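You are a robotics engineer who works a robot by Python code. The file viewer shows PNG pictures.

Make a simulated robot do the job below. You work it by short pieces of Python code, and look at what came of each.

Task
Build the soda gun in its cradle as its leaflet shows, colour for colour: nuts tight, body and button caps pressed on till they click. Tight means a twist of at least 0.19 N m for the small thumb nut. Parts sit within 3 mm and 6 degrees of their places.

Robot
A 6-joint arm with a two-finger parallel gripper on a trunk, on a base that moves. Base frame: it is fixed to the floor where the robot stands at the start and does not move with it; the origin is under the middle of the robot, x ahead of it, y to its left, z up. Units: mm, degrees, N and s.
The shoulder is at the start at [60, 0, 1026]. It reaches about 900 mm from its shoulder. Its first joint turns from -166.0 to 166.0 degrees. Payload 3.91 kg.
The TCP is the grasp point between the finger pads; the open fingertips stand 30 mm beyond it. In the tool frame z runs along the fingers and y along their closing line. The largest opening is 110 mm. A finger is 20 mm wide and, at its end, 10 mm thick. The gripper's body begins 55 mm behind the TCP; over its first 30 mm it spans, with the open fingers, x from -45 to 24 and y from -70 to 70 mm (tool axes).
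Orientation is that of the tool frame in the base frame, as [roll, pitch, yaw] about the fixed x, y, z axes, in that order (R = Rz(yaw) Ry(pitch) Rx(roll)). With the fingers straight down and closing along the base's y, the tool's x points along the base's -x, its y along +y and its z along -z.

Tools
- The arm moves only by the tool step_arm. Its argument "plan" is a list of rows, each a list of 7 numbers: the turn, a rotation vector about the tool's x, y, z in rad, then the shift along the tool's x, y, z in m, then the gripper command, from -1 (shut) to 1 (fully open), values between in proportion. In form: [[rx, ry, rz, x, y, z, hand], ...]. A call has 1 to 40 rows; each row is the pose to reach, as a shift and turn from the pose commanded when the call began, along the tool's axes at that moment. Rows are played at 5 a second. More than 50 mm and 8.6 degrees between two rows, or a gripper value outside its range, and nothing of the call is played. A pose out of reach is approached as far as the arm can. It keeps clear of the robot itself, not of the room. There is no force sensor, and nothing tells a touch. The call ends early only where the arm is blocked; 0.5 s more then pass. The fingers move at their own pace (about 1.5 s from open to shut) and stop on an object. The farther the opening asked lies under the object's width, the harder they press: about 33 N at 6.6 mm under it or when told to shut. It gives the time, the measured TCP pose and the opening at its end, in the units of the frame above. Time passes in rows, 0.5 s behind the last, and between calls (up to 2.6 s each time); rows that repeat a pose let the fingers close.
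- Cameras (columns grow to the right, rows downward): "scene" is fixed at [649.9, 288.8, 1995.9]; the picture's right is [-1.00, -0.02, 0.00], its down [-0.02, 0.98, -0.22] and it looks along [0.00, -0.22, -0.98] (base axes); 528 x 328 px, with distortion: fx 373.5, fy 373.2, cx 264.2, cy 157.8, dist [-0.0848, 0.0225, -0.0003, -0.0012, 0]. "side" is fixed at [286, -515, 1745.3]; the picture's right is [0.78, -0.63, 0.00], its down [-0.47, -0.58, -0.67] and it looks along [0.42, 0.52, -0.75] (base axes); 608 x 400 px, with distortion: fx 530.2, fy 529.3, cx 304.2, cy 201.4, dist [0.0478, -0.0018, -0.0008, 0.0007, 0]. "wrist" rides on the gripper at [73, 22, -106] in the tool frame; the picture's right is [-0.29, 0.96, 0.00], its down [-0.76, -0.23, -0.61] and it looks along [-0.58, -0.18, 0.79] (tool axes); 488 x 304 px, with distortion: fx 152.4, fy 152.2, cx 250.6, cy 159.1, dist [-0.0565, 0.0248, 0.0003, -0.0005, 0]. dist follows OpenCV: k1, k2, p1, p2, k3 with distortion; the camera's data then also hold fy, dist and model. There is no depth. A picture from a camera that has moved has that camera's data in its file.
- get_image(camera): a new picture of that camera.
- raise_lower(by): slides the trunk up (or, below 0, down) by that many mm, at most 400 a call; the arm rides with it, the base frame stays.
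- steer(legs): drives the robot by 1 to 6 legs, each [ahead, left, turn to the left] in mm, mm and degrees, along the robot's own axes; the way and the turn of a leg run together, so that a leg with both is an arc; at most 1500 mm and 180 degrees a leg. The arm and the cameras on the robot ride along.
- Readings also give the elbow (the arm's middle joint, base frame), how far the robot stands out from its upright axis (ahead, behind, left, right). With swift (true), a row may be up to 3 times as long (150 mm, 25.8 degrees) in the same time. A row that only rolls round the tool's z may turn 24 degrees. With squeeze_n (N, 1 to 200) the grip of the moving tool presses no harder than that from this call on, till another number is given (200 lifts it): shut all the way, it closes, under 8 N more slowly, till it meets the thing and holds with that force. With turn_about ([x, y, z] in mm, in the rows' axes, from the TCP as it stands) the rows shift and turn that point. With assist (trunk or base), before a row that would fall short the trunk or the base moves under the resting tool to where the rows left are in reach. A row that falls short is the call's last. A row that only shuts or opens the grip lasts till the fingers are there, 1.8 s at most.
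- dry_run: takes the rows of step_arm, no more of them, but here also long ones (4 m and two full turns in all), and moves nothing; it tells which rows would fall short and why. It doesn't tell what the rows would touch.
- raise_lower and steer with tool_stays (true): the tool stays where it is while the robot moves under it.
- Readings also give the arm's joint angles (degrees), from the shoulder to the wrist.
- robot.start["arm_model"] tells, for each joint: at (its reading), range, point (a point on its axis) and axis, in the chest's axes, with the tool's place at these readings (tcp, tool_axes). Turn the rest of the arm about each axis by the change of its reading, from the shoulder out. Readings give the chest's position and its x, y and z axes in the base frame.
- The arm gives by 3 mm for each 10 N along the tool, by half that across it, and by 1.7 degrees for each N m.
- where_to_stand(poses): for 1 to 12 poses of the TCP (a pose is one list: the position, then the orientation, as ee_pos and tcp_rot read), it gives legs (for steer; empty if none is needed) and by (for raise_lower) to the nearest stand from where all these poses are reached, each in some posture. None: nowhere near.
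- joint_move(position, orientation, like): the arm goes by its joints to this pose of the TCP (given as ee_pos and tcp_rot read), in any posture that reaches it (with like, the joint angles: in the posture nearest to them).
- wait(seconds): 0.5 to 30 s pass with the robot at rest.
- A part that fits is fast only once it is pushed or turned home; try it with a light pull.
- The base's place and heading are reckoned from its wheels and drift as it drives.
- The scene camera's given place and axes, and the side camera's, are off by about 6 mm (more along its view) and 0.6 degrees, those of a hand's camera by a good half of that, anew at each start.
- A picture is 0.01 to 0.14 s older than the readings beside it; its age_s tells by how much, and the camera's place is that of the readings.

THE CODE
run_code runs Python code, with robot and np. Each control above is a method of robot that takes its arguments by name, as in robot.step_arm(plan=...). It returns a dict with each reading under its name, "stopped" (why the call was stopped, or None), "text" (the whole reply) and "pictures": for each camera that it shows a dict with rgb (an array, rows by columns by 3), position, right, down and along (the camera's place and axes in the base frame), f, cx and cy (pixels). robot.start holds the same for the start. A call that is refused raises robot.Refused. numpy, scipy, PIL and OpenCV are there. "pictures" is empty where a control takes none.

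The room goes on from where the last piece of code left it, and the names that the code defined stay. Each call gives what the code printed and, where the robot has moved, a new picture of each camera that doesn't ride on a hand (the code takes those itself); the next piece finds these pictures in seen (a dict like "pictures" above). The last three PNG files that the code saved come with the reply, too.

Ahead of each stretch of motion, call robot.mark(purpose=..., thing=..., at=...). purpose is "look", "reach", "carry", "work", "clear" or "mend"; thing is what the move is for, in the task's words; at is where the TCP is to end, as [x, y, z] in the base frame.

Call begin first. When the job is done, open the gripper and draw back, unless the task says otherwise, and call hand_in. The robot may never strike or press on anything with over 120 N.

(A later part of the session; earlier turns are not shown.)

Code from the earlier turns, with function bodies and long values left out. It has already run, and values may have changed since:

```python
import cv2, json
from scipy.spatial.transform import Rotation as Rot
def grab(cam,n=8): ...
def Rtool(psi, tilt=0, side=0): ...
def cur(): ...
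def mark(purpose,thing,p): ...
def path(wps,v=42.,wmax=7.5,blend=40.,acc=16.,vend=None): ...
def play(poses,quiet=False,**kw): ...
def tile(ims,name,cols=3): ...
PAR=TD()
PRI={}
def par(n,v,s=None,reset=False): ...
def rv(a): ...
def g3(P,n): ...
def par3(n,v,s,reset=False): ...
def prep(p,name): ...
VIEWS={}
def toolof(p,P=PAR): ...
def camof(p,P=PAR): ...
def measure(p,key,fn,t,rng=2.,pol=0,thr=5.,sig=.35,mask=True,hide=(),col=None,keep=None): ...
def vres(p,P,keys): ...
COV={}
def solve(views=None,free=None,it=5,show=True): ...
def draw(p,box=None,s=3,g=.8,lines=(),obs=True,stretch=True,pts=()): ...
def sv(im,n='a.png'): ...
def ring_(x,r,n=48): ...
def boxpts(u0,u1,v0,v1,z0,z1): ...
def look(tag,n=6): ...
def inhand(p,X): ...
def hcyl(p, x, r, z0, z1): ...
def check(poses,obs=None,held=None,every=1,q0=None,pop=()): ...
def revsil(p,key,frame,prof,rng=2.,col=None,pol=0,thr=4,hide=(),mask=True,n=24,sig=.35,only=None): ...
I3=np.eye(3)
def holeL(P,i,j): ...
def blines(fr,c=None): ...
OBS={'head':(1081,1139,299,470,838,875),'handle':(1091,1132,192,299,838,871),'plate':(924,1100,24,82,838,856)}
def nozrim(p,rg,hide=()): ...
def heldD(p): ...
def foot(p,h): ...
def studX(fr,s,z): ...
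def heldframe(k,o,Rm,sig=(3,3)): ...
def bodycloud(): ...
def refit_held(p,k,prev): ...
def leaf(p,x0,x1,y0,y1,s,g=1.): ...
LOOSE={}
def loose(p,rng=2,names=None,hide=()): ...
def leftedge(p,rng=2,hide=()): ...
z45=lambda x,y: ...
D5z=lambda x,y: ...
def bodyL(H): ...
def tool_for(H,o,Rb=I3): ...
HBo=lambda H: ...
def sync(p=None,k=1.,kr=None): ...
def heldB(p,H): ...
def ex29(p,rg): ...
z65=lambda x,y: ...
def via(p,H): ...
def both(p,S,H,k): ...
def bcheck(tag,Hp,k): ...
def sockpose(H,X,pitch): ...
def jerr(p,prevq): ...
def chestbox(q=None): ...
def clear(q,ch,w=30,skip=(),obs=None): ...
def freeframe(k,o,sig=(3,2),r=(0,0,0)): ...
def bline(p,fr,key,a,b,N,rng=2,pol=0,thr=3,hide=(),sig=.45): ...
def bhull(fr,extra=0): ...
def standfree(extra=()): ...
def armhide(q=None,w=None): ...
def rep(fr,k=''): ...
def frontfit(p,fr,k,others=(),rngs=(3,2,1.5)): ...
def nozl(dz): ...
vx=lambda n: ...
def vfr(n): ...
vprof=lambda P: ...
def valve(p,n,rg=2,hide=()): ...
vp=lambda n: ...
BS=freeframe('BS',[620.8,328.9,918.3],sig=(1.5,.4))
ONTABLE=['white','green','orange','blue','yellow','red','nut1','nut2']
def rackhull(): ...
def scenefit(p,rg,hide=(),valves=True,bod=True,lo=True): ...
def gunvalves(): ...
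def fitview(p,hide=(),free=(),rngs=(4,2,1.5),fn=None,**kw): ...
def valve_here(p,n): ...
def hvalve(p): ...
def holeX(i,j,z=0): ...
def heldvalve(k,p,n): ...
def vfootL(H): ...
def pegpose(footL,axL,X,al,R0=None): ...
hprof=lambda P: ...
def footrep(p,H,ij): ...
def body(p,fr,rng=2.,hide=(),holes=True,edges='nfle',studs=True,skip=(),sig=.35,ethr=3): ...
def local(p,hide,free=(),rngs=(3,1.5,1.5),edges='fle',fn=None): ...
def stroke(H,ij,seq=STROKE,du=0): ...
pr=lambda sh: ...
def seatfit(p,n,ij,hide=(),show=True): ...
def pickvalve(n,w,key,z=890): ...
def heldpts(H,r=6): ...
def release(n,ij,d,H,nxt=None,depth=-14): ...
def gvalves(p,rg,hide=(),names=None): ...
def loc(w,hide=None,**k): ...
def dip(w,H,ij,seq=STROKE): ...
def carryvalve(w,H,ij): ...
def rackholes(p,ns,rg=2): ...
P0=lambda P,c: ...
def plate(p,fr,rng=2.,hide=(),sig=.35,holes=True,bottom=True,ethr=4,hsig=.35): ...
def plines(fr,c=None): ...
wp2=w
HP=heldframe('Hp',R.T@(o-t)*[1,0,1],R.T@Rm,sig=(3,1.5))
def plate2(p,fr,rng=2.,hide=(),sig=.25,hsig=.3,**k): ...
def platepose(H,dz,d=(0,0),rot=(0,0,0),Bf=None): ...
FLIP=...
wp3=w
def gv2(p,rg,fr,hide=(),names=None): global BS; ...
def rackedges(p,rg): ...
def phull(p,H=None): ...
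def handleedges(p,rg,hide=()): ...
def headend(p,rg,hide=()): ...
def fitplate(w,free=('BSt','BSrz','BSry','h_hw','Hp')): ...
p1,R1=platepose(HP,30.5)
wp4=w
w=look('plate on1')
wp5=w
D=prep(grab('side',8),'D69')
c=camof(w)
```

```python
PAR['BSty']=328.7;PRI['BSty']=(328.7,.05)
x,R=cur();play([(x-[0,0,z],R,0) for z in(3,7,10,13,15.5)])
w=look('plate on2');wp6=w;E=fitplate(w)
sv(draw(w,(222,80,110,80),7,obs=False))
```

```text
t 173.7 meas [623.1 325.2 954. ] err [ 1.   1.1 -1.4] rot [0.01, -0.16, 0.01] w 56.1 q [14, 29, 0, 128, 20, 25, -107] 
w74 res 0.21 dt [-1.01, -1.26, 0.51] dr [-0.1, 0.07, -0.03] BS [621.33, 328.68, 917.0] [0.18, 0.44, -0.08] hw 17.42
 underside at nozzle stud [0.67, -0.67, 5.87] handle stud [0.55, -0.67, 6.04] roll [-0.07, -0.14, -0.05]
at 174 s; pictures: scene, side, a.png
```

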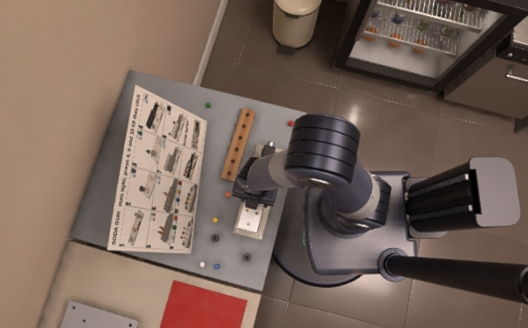

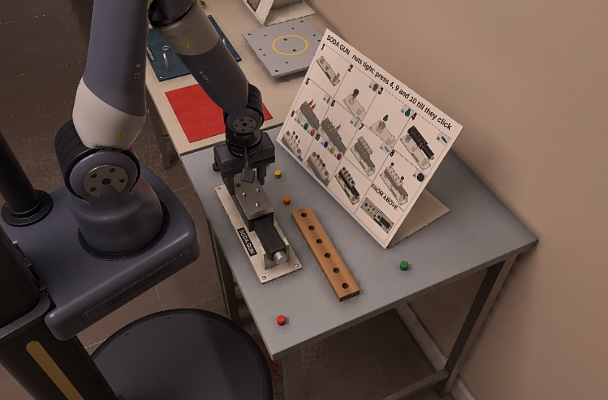

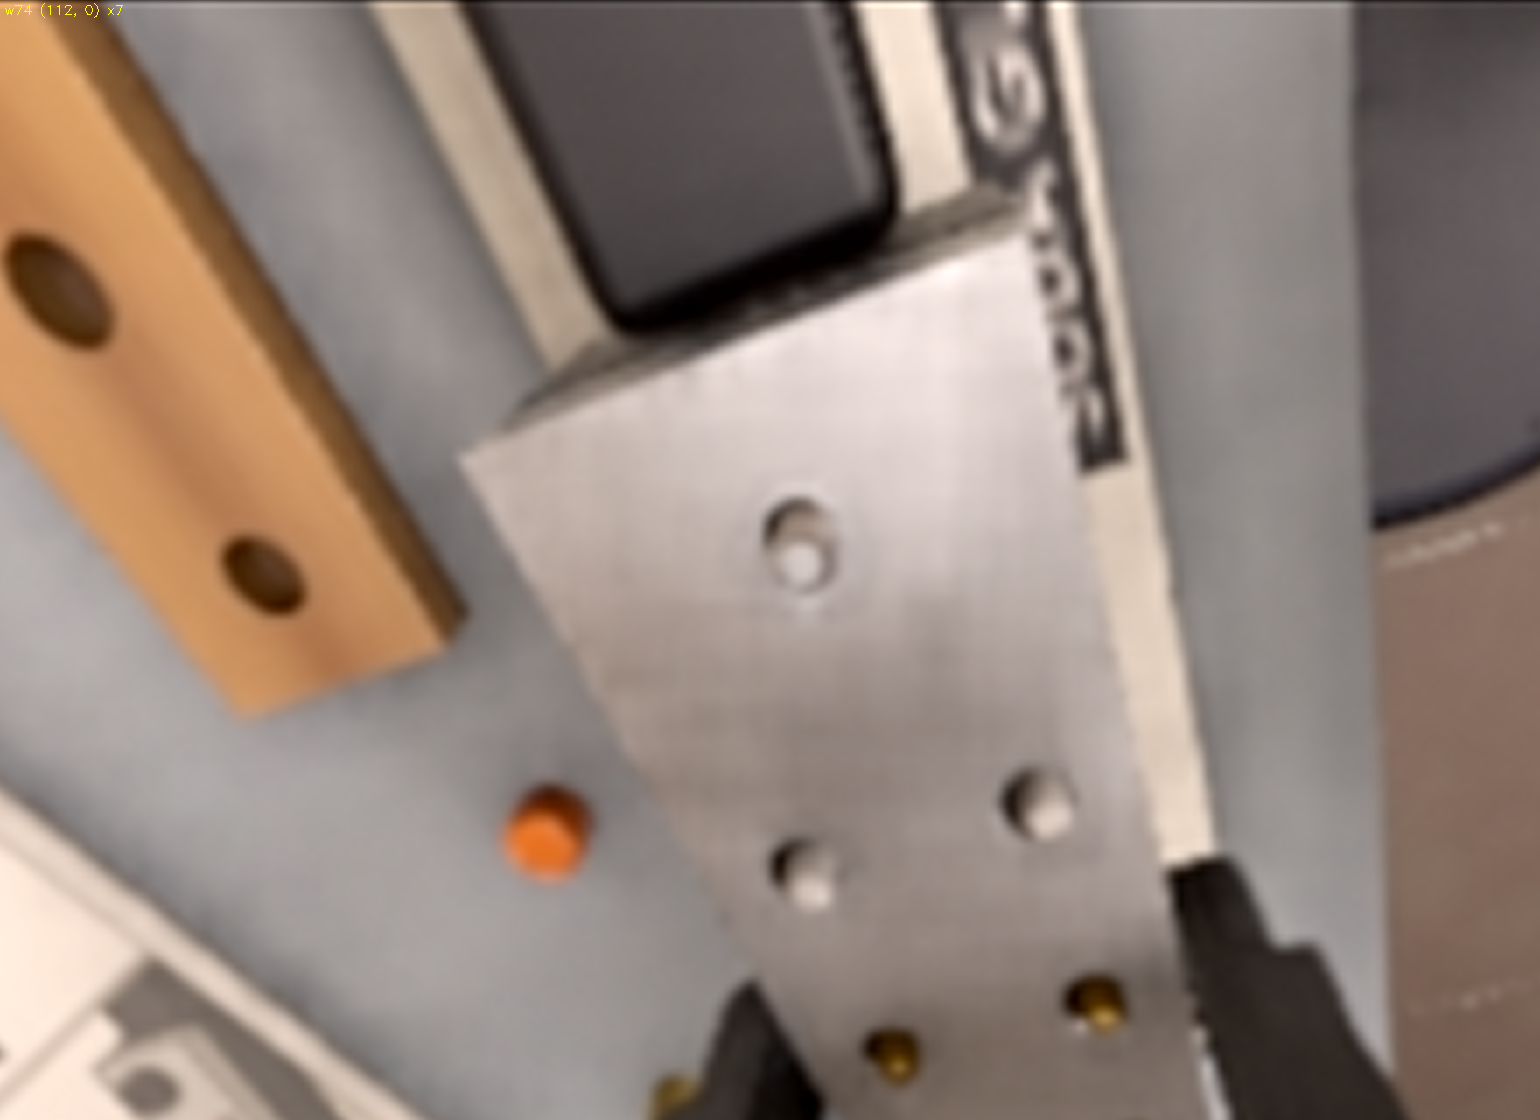

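```python
x,R=cur();play([(x+[-.3,.3,-z],R,0) for z in(3,6,8)])
w=look('plate on3');wp7=w;E=fitplate(w)
D=prep(grab('side',8),'D70')
sv(draw(w,(222,100,110,100),5,obs=False));sv(draw(D,(holeX(0,-1,5),36,30),14),'b.png')
```

```text
t 174.5 meas [621.9 325.9 951.6] err [0.1 1.4 4.2] rot [0.01, -0.65, 0.04] w 56.1 q [14, 30, 0, 128, 21, 24, -108] 
w75 res 0.22 dt [-0.76, -1.52, -0.0] dr [-0.11, 0.08, -0.06] BS [621.29, 328.67, 917.0] [0.18, 0.43, 0.03] hw 17.49
 underside at nozzle stud [0.45, -0.86, 2.72] handle stud [0.13, -0.86, 2.95] roll [-0.1, -0.54, -0.13]
at 175 s; pictures: scene, side, a.png, b.png
```

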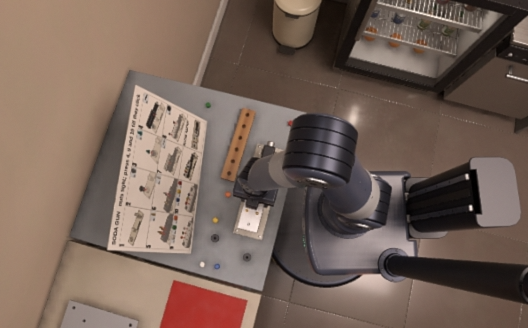

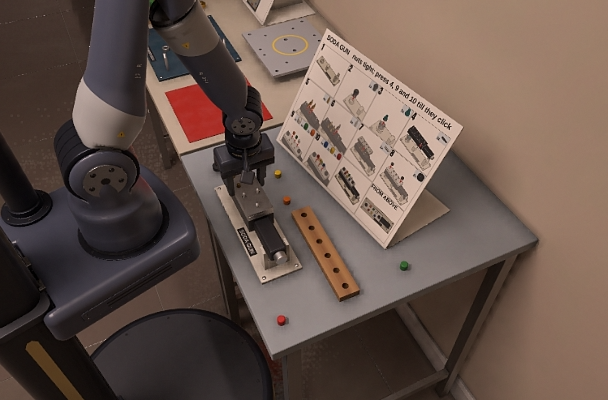

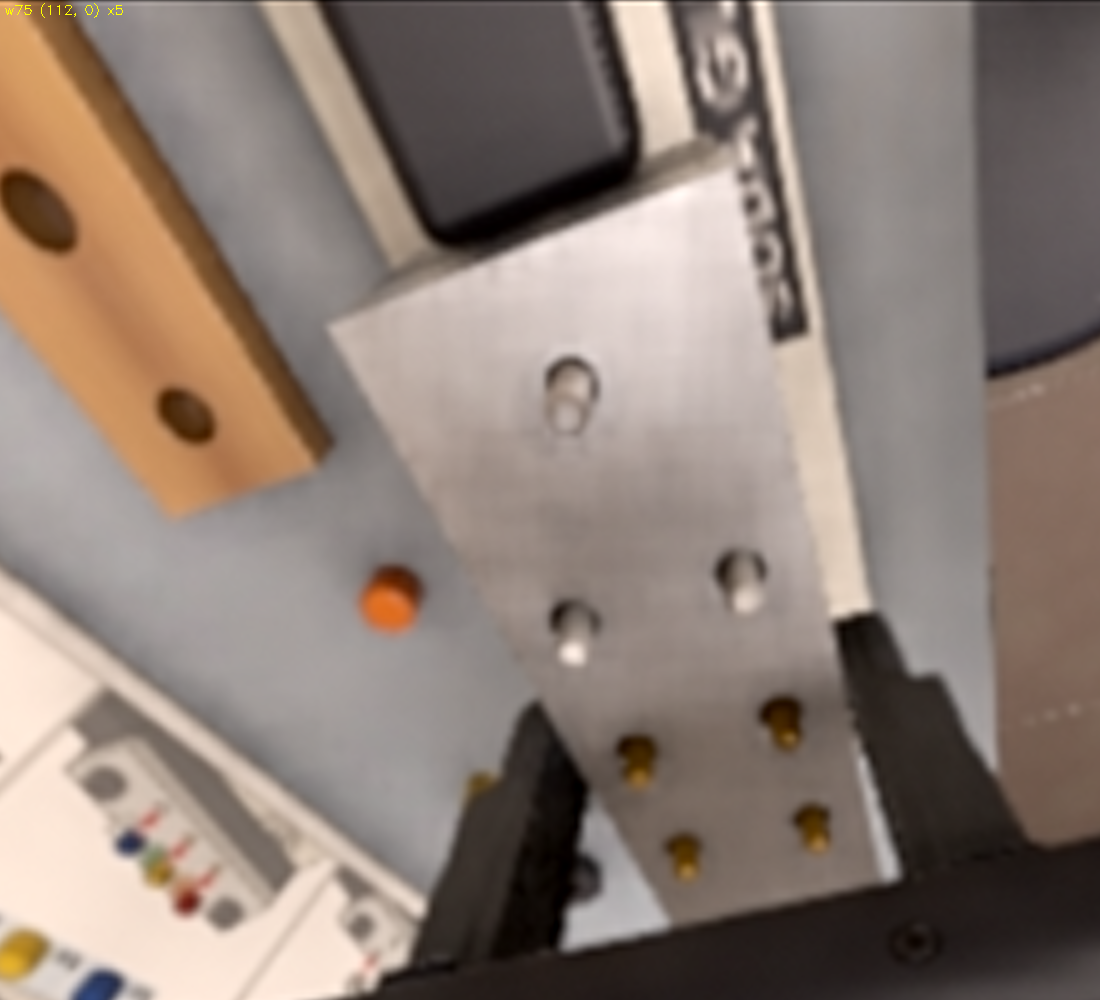

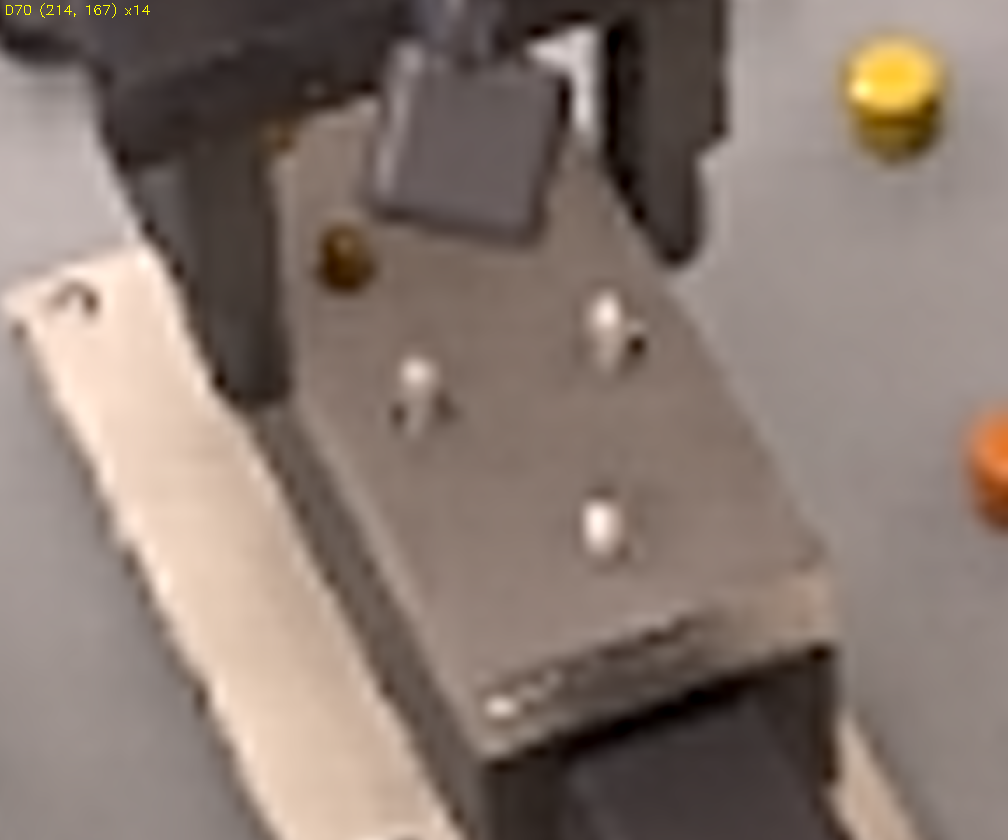

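```python
out=[]
PRI['p_t']=(15,3)
for nm,wv_ in(('D67',wp3),('D68',wp4),('D69',wp5),('D70',wp7)):
    p=VIEWS[nm];p['obs']={};o,Rm=HP(PAR,camof(wv_));fr=freeframe('Q'+nm,o,sig=(2,.2),r=np.degrees(Rot.from_matrix(Rm@FLIP.T).as_rotvec()))
    W=lambda P,c,L,fr=fr:(lambda o,Rm:L@Rm.T+o)(*fr(P,c))
    for rg in(1.5,1):
        measure(p,'top',lambda P,c,t,W=W:W(P,c,np.c_[t,-85+0*t,0*t]),np.linspace(-22,22,10),rg,0,1.5,.3)
        measure(p,'bot',lambda P,c,t,W=W:W(P,c,np.c_[t,-85+0*t,-P['p_t']+0*t]),np.linspace(-22,14,10),rg,0,3,.3)
        measure(p,'far',lambda P,c,t,W=W:W(P,c,np.c_[28+0*t,t,0*t]),np.linspace(-80,-30,10),rg,0,2,.3)
        for i,j in((-1,-1),(1,-1),(-1,0)):
            if nm!='D70': measure(p,f'h{i}{j}',lambda P,c,t,i=i,j=j,W=W:W(P,c,np.array([i*15,j*32,0])+3.6*np.c_[np.cos(t),np.sin(t),0*t]),np.linspace(0,6.283,10,endpoint=False),rg,1,2,.5)
        solve([p],lambda a:a.startswith(('Q'+nm,'p_t')),show=False)
    print(nm,'t',round(PAR['p_t'],2),round(COV['p_t'],2),'shift',(g3(PAR,'Q'+nm+'t')-o).round(2).tolist(),'top z',round(PAR['Q'+nm+'tz'],2))
    out.append(draw(p,(o+[0,-75,-10],22,18),20,g=.6))
tile(out,'a.png',2)
```

```text
D67 t 15.87 0.42 shift [0.61, -0.18, -0.63] top z 966.6
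D68 t 15.84 0.4 shift [0.49, -0.26, -0.08] top z 960.65
D69 t 15.74 0.4 shift [0.33, -0.58, -0.84] top z 952.26
D70 t 15.83 0.47 shift [0.72, -0.15, 0.1] top z 933.93
at 175 s; pictures: a.png
```

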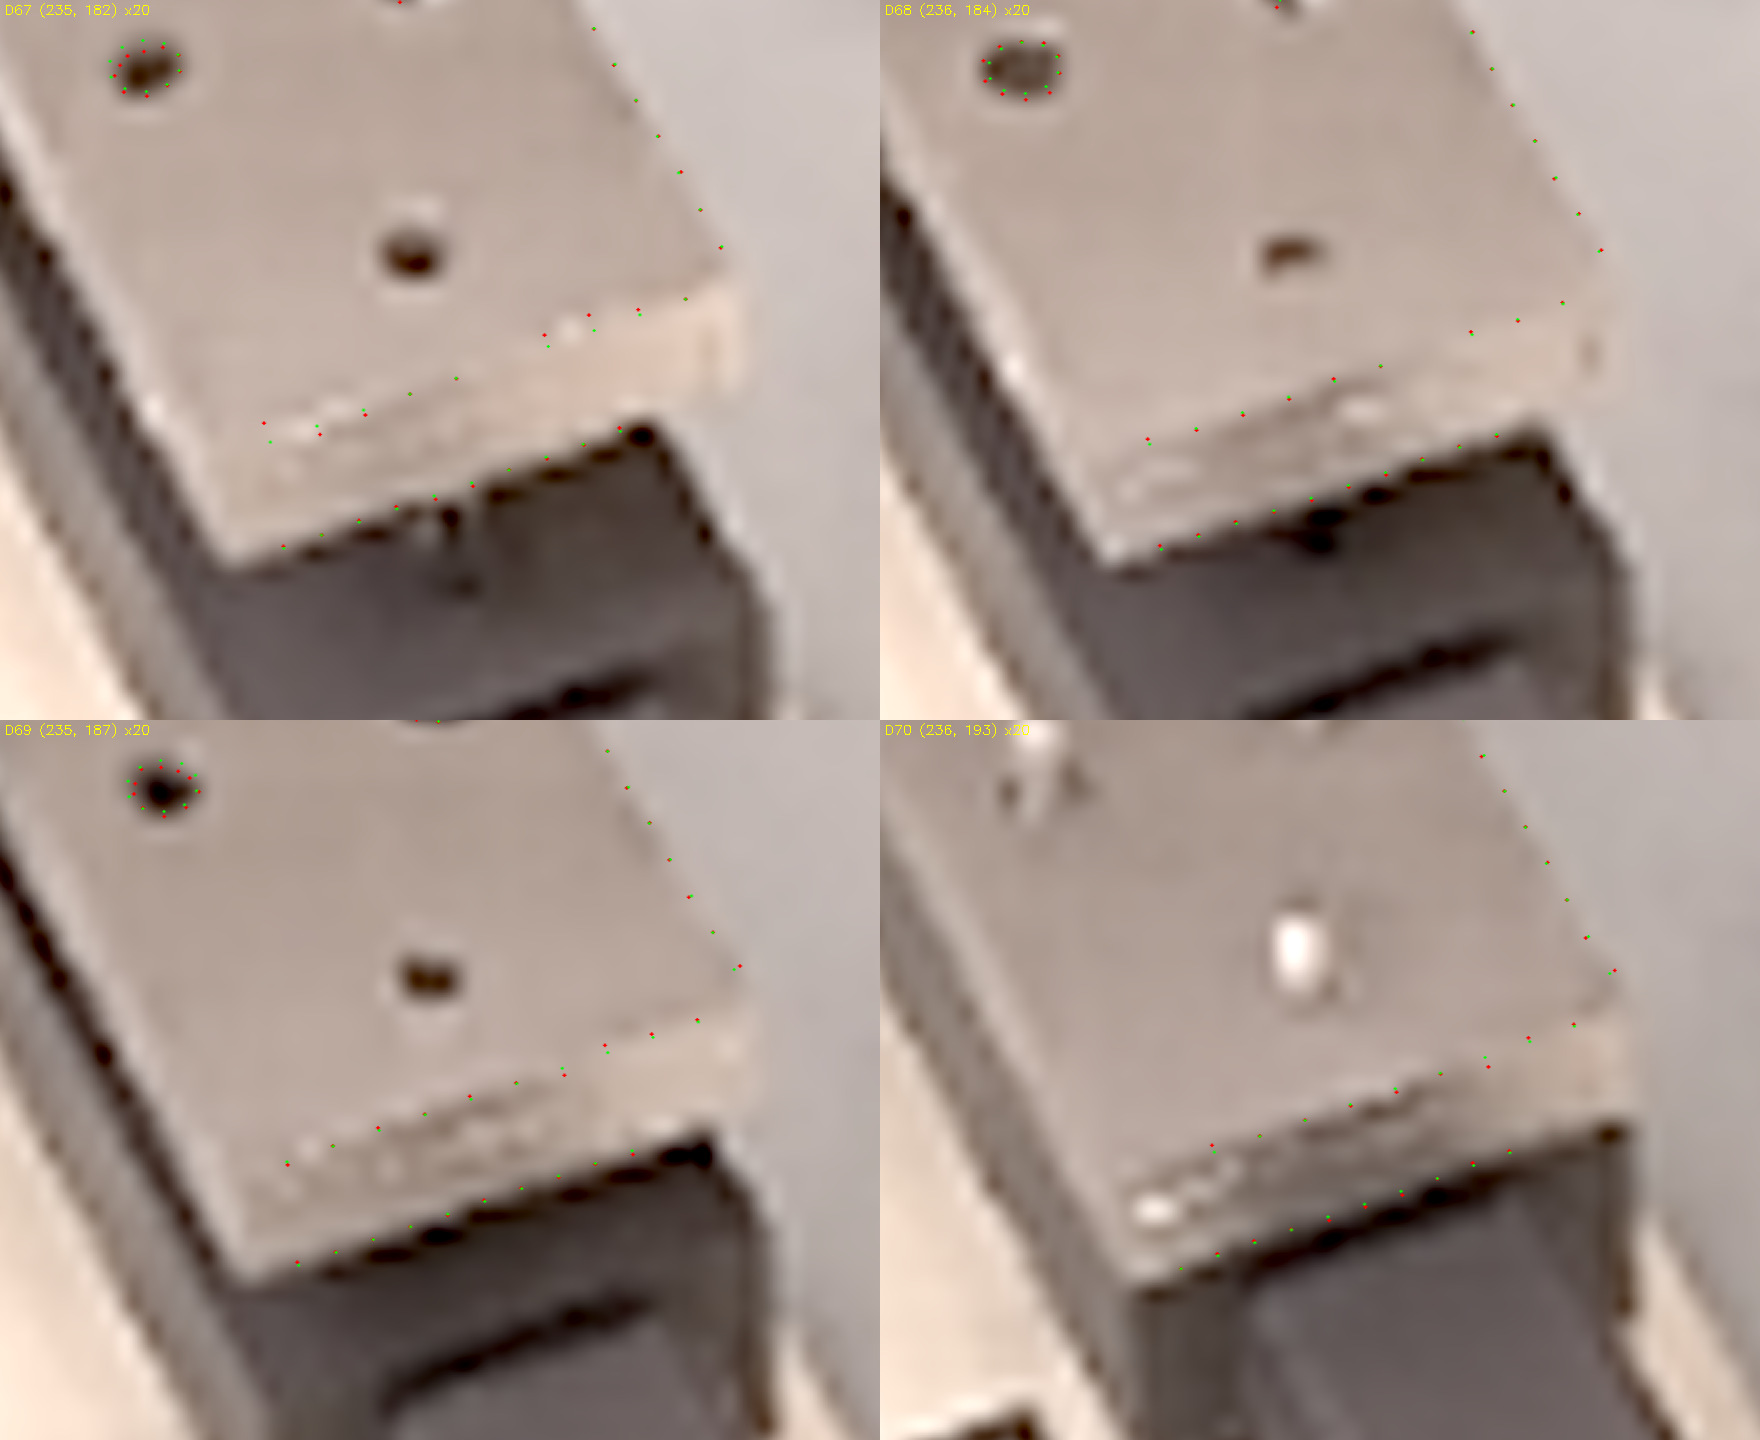

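```python
par('p_t',16,.2,True);PAR['BStz']=917.2
for k in('v1','v2','v3','v4','v5','v6'): OBS[k]=OBS[k][:5]+(941,)
OBS['head']=(593,650,243,414,880,934)
sync(w,k=(.6,.6,0),kr=0)
nx=lambda n:np.array([PAR['L'+n+'x'],PAR['L'+n+'y']])
x,R=cur();x=x+[0,0,4.5];R0=Rtool(360);hov=np.r_[nx('nut1'),900]
mark('clear','plate',x+[0,0,40])
play([(x,R,70)])
ps=path([(x+[0,0,40],R,70),([612,420,995],Rtool(315),55),(hov+[0,-6,45],R0,42),(hov,R0,40)],vend=12)
check(ps[2:])
mark('reach','thumb nut',np.r_[nx('nut1'),872.5])
play(ps)
w=look('nut1 hover');wn1=w;D=prep(grab('side',8),'D71')
sv(draw(w,None,4,obs=False));sv(draw(D,(holeX(0,0,15),46,40),10),'b.png')
```

```text
true-cmd [-0.24, -0.62, 4.89] rot [-0.07, -0.58, 0.02]
t 175.3 meas [621.6 325.4 950.8] err [-0.1  1.3 -1.1] rot [-0.09, -0.06, -0.07] w 69.7 q [14, 30, 0, 128, 21, 24, -108] 
15 rows; max dq 9 qmin [-25.0, 21.0, 0.0, 118.0, -0.0, 19.0, -140.0] qmax [10.0, 43.0, 0.0, 127.0, 13.0, 34.0, -103.0] end [-25.0, 43.0, 0.0, 118.0, -0.0, 19.0, -140.0]
   headfing:8@8 s1fing:18@7 v1fing:23@1 v4fing:23@0 v3fing:23@3 v6fing:24@1 headpalm:25@14
t 179.3 meas [604.9 491.3 899.9] err [-0.7  2.1 -0.1] rot [0.3, 0.3, 0.16] w 40.3 q [-25, 43, 0, 118, 1, 19, -141]
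at 179 s; pictures: scene, side, a.png, b.png
```

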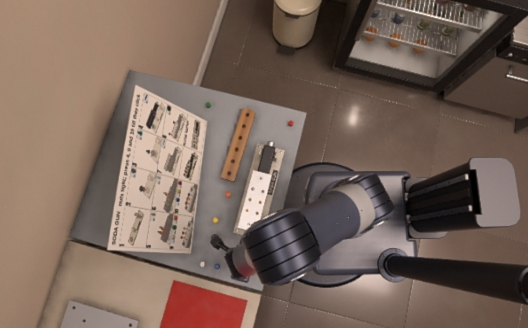

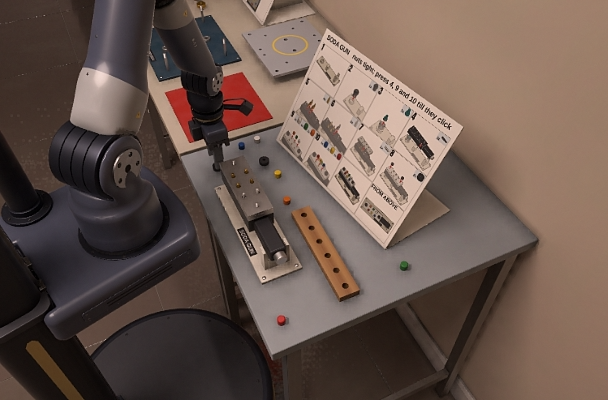

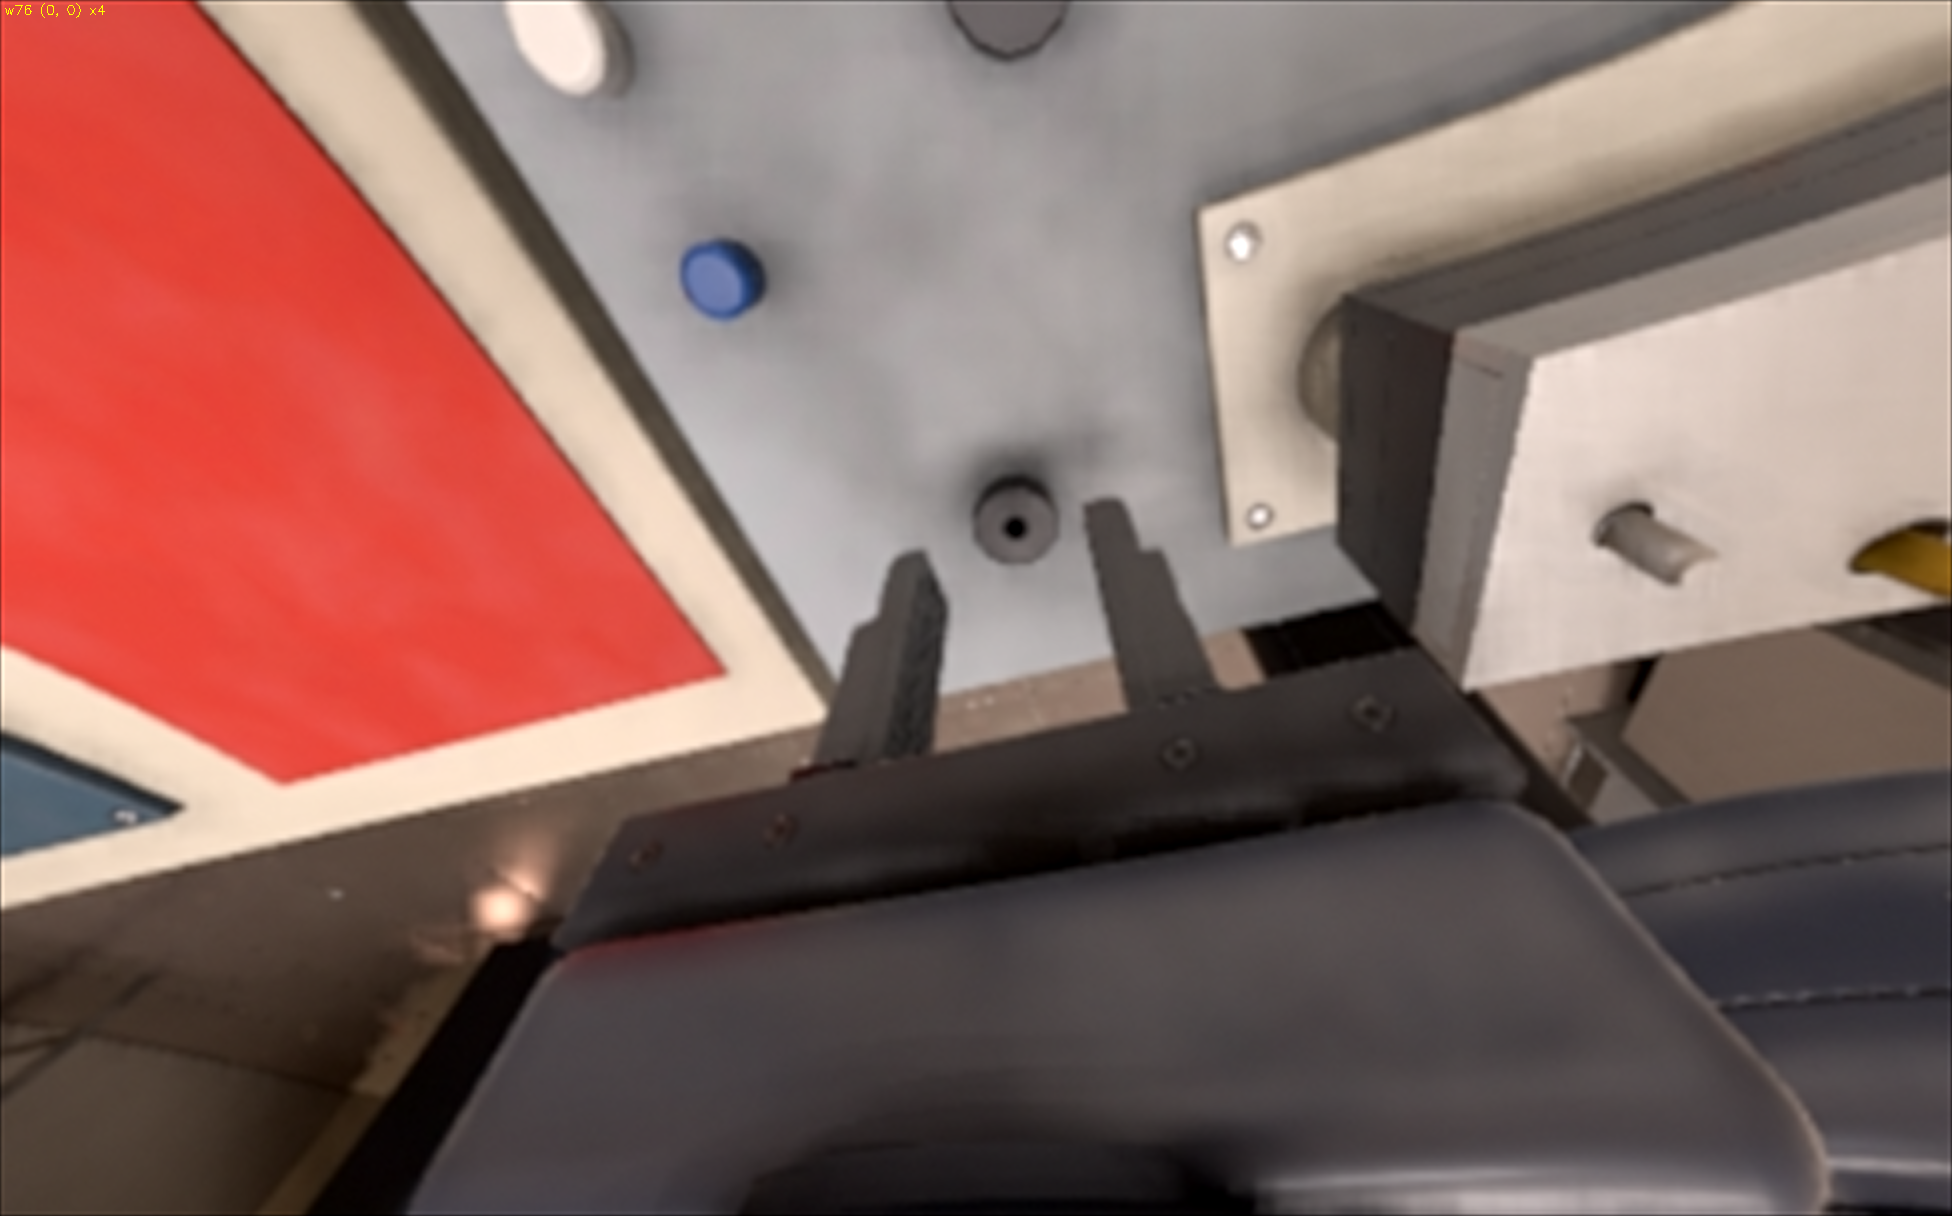

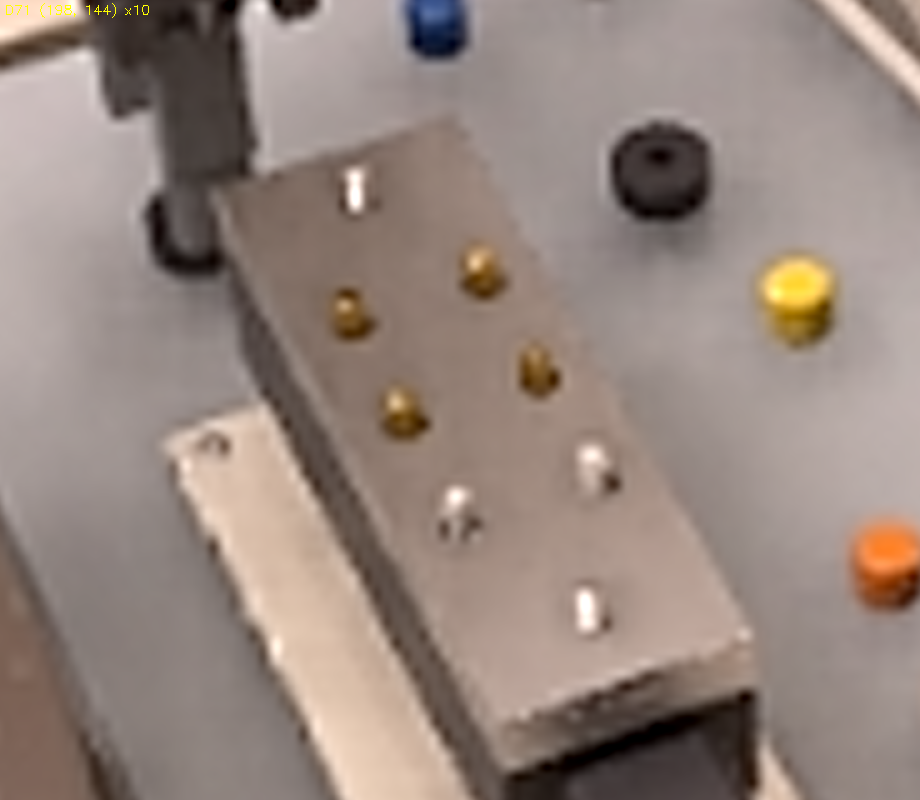

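```python
PS=lambda P,c:(lambda o,Rm:(o+Rm@[P['PSx'],P['PSy'],P['p_t']],Rm@rv([0,0,P['PSa']])))(*BS(P,c))
par('PSx',0,.25,True);par('PSy',0,.25,True);par('PSa',0,.12,True)
EXTRA=16
par('s_top',28,1.5,True);par('s_r',2.6,.5,True)
def gunhides():
    o,Rm=BS(PAR,None)
    return [np.vstack([ring_(holeL(PAR,i,j)+[0,0,z],r,10) for z,r in(((17,3),(24,3)) if (i,j) not in CAPPED else((16,8),(33,8)))])@Rm.T+o for i in(-1,1) for j in(-1,0,1)]+[np.vstack([ring_([0,s*68,z],r,12) for z,r in(((17,3),(29,3)) if s not in NUTTED else((16,13),(32,13)))])@Rm.T+o for s in(-1,1)]
CAPPED={};NUTTED={}
def studs(p,rg,hide=(),which=(-1,1)):
    for s in which:
        if s in NUTTED: continue
        fr=lambda P,c,s=s:(lambda o,Rm:(o+Rm@[0,s*P['b_sy'],0],Rm))(*BS(P,c))
        revsil(p,f'st{s}',fr,lambda P:[(17.5,P['s_r'],P['s_top'],P['s_r'])],min(rg,1.5),thr=4,hide=hide,n=16,sig=.45);p['obs'].pop(f'st{s}_00',None)
def gun(p,rg,hide=(),bottom=False,holes=True):
    gh=gunhides()
    plate2(p,PS,rg,hide=list(hide)+gh,holes=False,bottom=bottom)
    if holes:
        c=camof(p);o,Rm=PS(PAR,c);d=Rm.T@(c['position']-o);W=lambda P,c,L:(lambda o,Rm:L@Rm.T+o)(*PS(P,c))
        for key,ctr,rn in[(f'ph{i}{j}',np.array([i*15.05,j*32.02,0]),'p_hr') for i in(-1,1) for j in(-1,0,1) if(i,j) not in CAPPED]+[(f'ps{s}',np.array([0,s*68.,0]),'p_sr') for s in(-1,1) if s not in NUTTED]:
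            a=np.arctan2(*(d-ctr)[[1,0]])
            measure(p,key,lambda P,c,t,ctr=ctr,rn=rn:W(P,c,ctr+P[rn]*np.c_[np.cos(t),np.sin(t),0*t]),a+np.linspace(-1.5,1.5,7),min(rg,1.25),1,4,.4,hide=hide)
for k,v,s in(('tx',621.5,.5),('ty',328.6,.5),('tz',917.2,.3),('rx',.18,.1),('ry',.3,.25),('rz',0.,.2)): par('BS'+k,v,s,True)
n=w['name']
for k in'xyz':PRI[n+'t'+k]=(0,1.2)
for nm in('nut1','blue','white','nut2'):
    for k in'xy':PRI['L'+nm+k]=(PAR['L'+nm+k],.8)
for rg in(4,2,1.5,1.5):
    scenefit(w,rg,[],bod=False);gun(w,rg);studs(w,rg,which=(1,))
    solve([w],lambda a:a.startswith((n+'t',n+'r','BS','PS','Lnut1','Lblue','Lwhite','s_top','s_r','r_nut1','nut_','r_blue')),show=True)
print(g3(PAR,n+'t'),g3(PAR,n+'r'),g3(PAR,'BSt'),g3(PAR,'BSr').round(2).tolist(),nx('nut1'),{k:round(PAR[k],2) for k in('s_top','s_r','r_nut1','nut_h','nut_ri','r_blue','cap_h','zt')})
print(toolof(w)[0])
tile([draw(w,(np.r_[nx('nut1'),850],22,22),18,g=.6),draw(w,(studX(BS,1,22),45,44),9)],'a.png',2)
check([(np.r_[nx('nut1'),872.5],R0,34)])
```

```text
w76:0.18/166
w76:0.15/175
w76:0.15/175
w76:0.15/175
[ 0.  -1.7 -0.1] [-0.  0. -0.] [621.  327.7 917.7] [0.23, 0.39, -0.22] [602.9 489.4] {'s_top': np.float64(26.76), 's_r': np.float64(2.9), 'r_nut1': np.float64(12.7), 'nut_h': np.float64(10.61), 'nut_ri': np.float64(3.16), 'r_blue': np.float64(7.49), 'cap_h': np.float64(12.79), 'zt': np.float64(839.68)}
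[605.3 489.8 900.1]
1 rows; max dq 5 qmin [-26.0, 48.0, 0.0, 117.0, 0.0, 14.0, -139.0] qmax [-26.0, 48.0, 0.0, 117.0, 0.0, 14.0, -139.0] end [-26.0, 48.0, 0.0, 117.0, 0.0, 14.0, -139.0]
   Tfing:4@0 headpalm:13@0 s1palm:28@0 headfing:40@0 s1fing:55@0 headcam:55@0 v1palm:59@0
at 179 s; pictures: a.png
```

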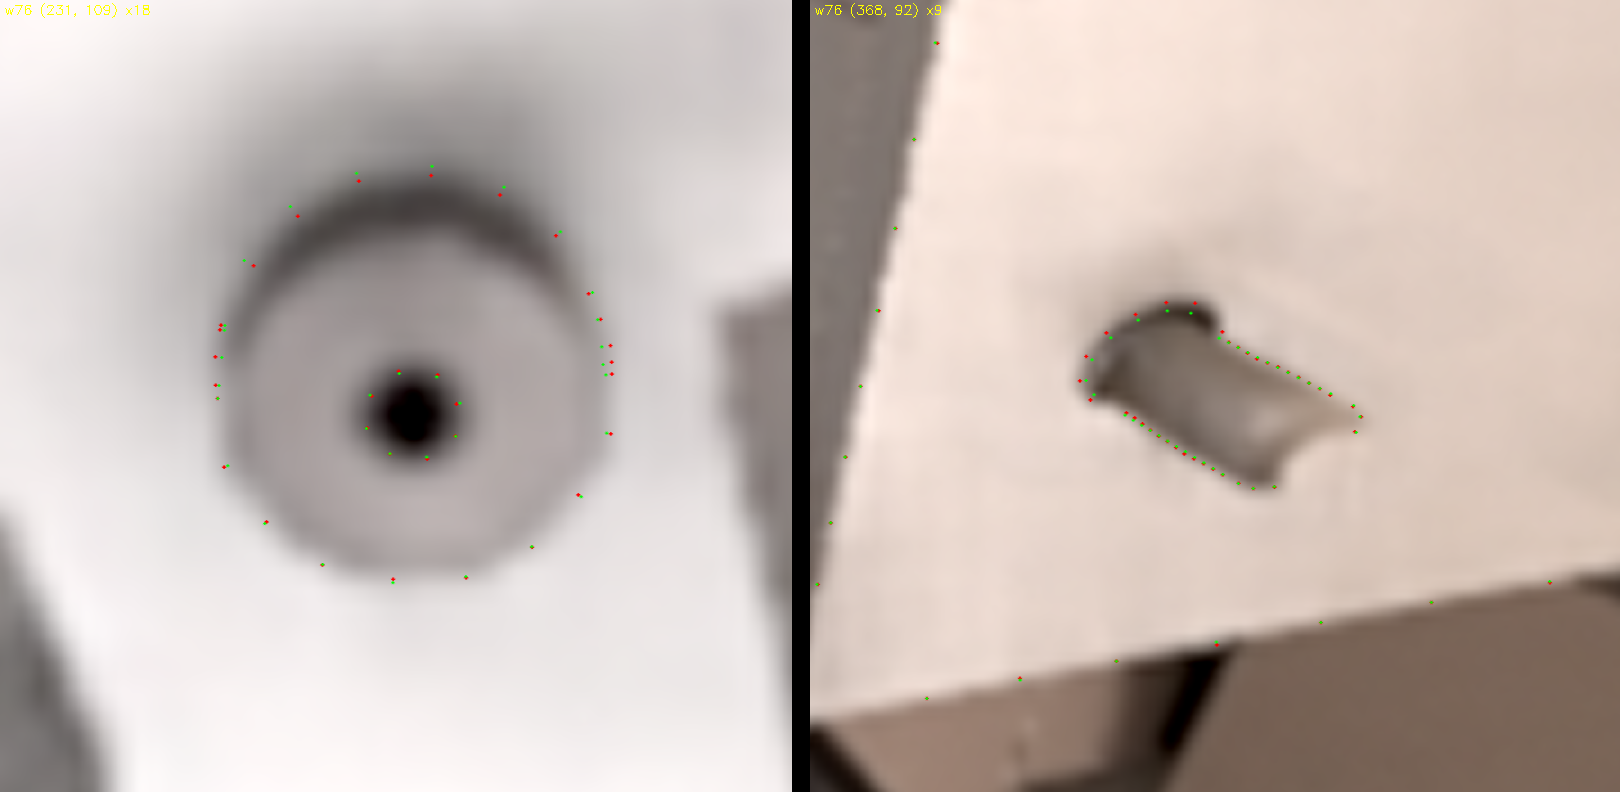

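```python
ims=[]
for nm,nu in(('D71','nut2'),('D66','nut1'),('w62','nut2'),('w50','nut2'),('w54','nut2'),('w44','nut2'),('w47','nut2'),('w76','nut1')):
    p=VIEWS[nm];c=camof(p);X=np.r_[nx(nu),847];s=np.linalg.norm(X-c['position'])/p['f'];h=int(max(8,24/s))
    try: ims.append(cv2.resize(draw(p,(X,h,h),int(480/(2*h)),obs=False,g=.6),(480,480)))
    except Exception as e: print(nm,e)
tile(ims,'a.png',4)
```

```text
at 179 s; pictures: a.png
```

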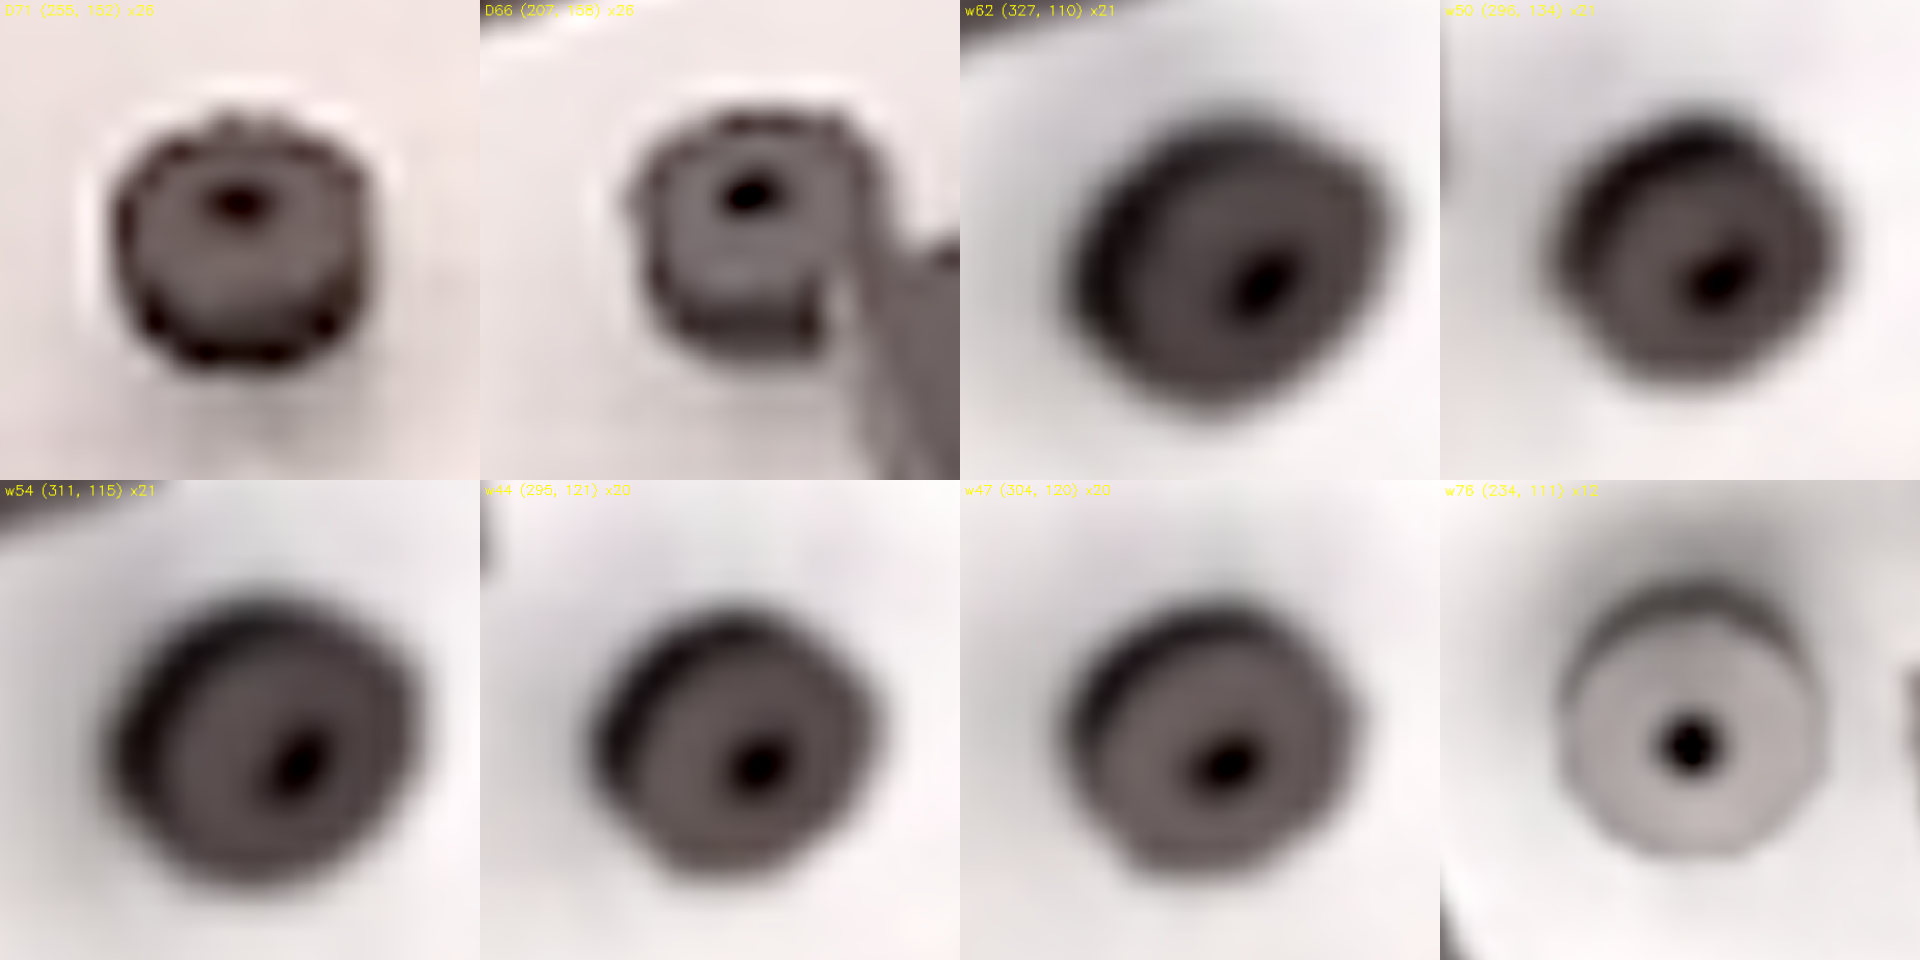

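```python
par('nut_z0',5,4,True);par('nut_h',14.5,4,True);par('nut_r',12.4,1,True);par('nut_ri',3,.5,True)
par('Lnut1x',605.3,3,True);par('Lnut1y',489.3,3,True);par('Lnut2x',714,3,True);par('Lnut2y',459.1,3,True)
nprof=lambda P:[(P['nut_z0']-P['nut_h'],P['nut_r'],0,P['nut_r'])]
def nutfr(n): return lambda P,c:(np.array([P['L'+n+'x'],P['L'+n+'y'],P['zt']+P['nut_h']]),I3)
for n in('nut1','nut2'): LOOSE[n]=((lambda n:lambda P,c:(np.array([P['L'+n+'x'],P['L'+n+'y'],P['zt']]),I3))(n),lambda P:[(P['nut_z0'],P['nut_r'],P['nut_h'],P['nut_r'])],None)
vs=[]
for nm,p in VIEWS.items():
    if not('tm' in p and p['stand']==3 and p['obs'] ) and nm not in('D71','D66','S65'): continue
    c=camof(p);q=dict(p);q['obs']={};q['src']=p;ns=[]
    for n in('nut1','nut2'):
        X=np.r_[nx(n),850]
        if 'tm' in p and np.linalg.norm(X-c['position'])>330: continue
        ns.append(n)
    if ns: vs.append((q,ns))
def hid(q): return bhull(BS,16 if q.get('id',0)>70 or q['name']=='D71' else 0)+(hvalve(q) if 'tm' in q and q['w']<15 else [])+([phull(q)] if 70<=q.get('id',0)<=75 else [])
for rg in(2,1.5,1.5):
    for q,ns in vs: q['obs']={};loose(q,rg,ns,hide=hid(q))
    solve([q for q,_ in vs],lambda a:a.startswith(('Lnut','nut_')),show=False)
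print([(q['name'],sorted({k[1:5] for k in q['obs'] if k[1]=='n'}),round(float(np.median(abs(vres(q,PAR,list(q['obs']))))),2)) for q,_ in vs if q['obs']])
print({k:(round(PAR[k],2),round(COV[k],2)) for k in('nut_z0','nut_h','nut_r','nut_ri','Lnut1x','Lnut1y','Lnut2x','Lnut2y')})
q=[q for q,_ in vs if q['name']=='w76'][0];sv(draw(q,(np.r_[nx('nut1'),850],22,22),18,g=.6))
```

```text
[('w37', ['nut1', 'nut2'], 0.65), ('w38', ['nut1', 'nut2'], 0.24), ('w39', ['nut1', 'nut2'], 0.33), ('w40', ['nut1'], 1.07), ('w41', ['nut1', 'nut2'], 0.23), ('w42', ['nut2'], 0.17), ('w43', ['nut2'], 0.13), ('w44', ['nut1', 'nut2'], 0.12), ('w45', ['nut1', 'nut2'], 0.22), ('w46', ['nut1', 'nut2'], 0.31), ('w47', ['nut1', 'nut2'], 0.15), ('w50', ['nut1', 'nut2'], 0.17), ('w51', ['nut1', 'nut2'], 0.22), ('w54', ['nut1', 'nut2'], 0.2), ('w55', ['nut1', 'nut2'], 0.68), ('w58', ['nut1', 'nut2'], 0.36), ('w59', ['nut1', 'nut2'], 0.39), ('w60', ['nut2'], 0.07), ('w62', ['nut1', 'nut2'], 0.09), ('w63', ['nut1', 'nut2'], 0.13), ('w66', ['nut1'], 0.11), ('w67', ['nut1', 'nut2'], 0.11), ('S65', ['nut1', 'nut2'], 0.21), ('D66', ['nut1', 'nut2'], 0.1), ('w74', ['nut2'], 0.23), ('w75', ['nut2'], 0.25), ('w76', ['nut1', 'nut2'], 0.4), ('D71', ['nut1', 'nut2'], 0.11)]
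{'nut_z0': (np.float64(4.85), np.float64(0.09)), 'nut_h': (np.float64(14.24), np.float64(0.06)), 'nut_r': (np.float64(11.93), np.float64(0.02)), 'nut_ri': (np.float64(2.93), np.float64(0.03)), 'Lnut1x': (np.float64(605.48), np.float64(0.03)), 'Lnut1y': (np.float64(489.21), np.float64(0.04)), 'Lnut2x': (np.float64(713.88), np.float64(0.03)), 'Lnut2y': (np.float64(459.26), np.float64(0.04))}
at 179 s; pictures: a.png
```

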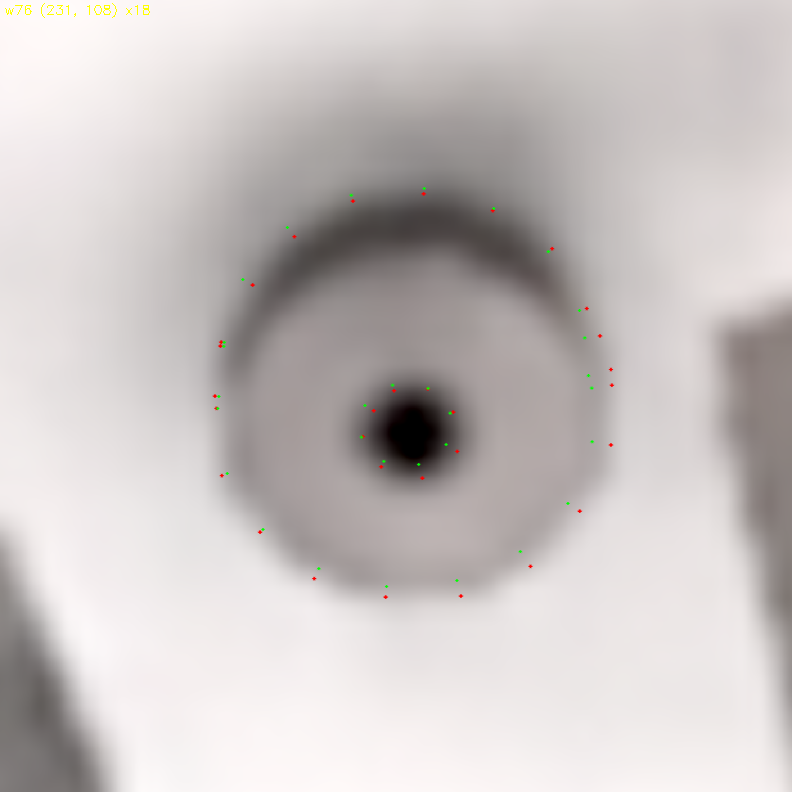

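```python
def here(w,n,free=()):
    q=dict(w);q['obs']={};old=nx(n)
    for k in'xy':PRI['L'+n+k]=(PAR['L'+n+k],2)
    for rg in(2.5,1.5): loose(q,rg,[n]);solve([q],lambda a:a.startswith(('L'+n,)+tuple(free)),show=False)
    print(n,nx(n).round(2).tolist(),'shift',(nx(n)-old).round(2).tolist());return q
PRI['nut_r']=(12.2,.3)
here(w,'nut1',('nut_r',));sync(w,k=.7,kr=.6)
x=np.r_[nx('nut1'),872.8]
play(path([(x,R0,33)],v=20,vend=9)+[(x,R0,0)])
w=look('nut1 held');wn2=w;ONTABLE.remove('nut1')
def heldnut(k,o):
    par3(k,o,1.5,True);PRI[k+'y']=(0,.3);PRI[k+'z']=(o[2],.6)
    return lambda P,c:(c['t']+c['R']@g3(P,k),c['R']@np.diag([1.,-1,-1]))
def nutfit(p,H,rg,key='hn'):
    W=lambda P,c,L:(lambda o,Rm:L@Rm.T+o)(*H(P,c))
    revsil(p,key,H,nprof,rg,thr=3,n=24,sig=.45)
    measure(p,key+'hole',lambda P,c,t:W(P,c,P['nut_ri']*np.c_[np.cos(t),np.sin(t),0*t]),np.linspace(0,6.283,12,endpoint=False),min(rg,1.5),1,2,.25,mask=False)
def hnut(p): return [hcyl(p,[0,0],13.5,16,33)]
n=w['name']
for k in'xyz':PRI[n+'t'+k]=(0,1.2)
for rg in(3,1.5,1.5):
    scenefit(w,rg,hnut(w),bod=False);gun(w,rg);solve([w],lambda a:a.startswith((n+'t',n+'r')),show=False)
h=inhand(w,np.r_[nx('nut1'),PAR['zt']+PAR['nut_h']]);print('expected',h.round(2),g3(PAR,n+'t'),toolof(w)[0]-x)
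HN=heldnut('Na',h*[1,0,1]);q=dict(w);q['obs']={}
for rg in(2,1.5): nutfit(q,HN,rg);solve([q],lambda a:a.startswith('Na'),show=True)
print(g3(PAR,'Na').round(2).tolist())
sv(draw(q,(np.r_[nx('nut1'),850],36,30),14,g=.6))
```

```text
nut1 [604.71, 488.92] shift [-0.77, -0.28]
true-cmd [-0.24, 0.66, 0.12] rot [0.31, 0.35, 0.19]
t 180.7 meas [605.3 490.3 874.5] err [0.6 1.4 1.7] rot [-0.3, -0.4, -0.34] w 23.4 q [-26, 48, 0, 117, -2, 15, -137] 
expected [-0.1 -0.1 20.2] [-0.9 -1.8 -0.3] [-0.1 -0.   1.3]
w77:0.19/22
w77:0.19/22
[-0.22, -0.15, 20.18]
at 181 s; pictures: scene, side, a.png
```

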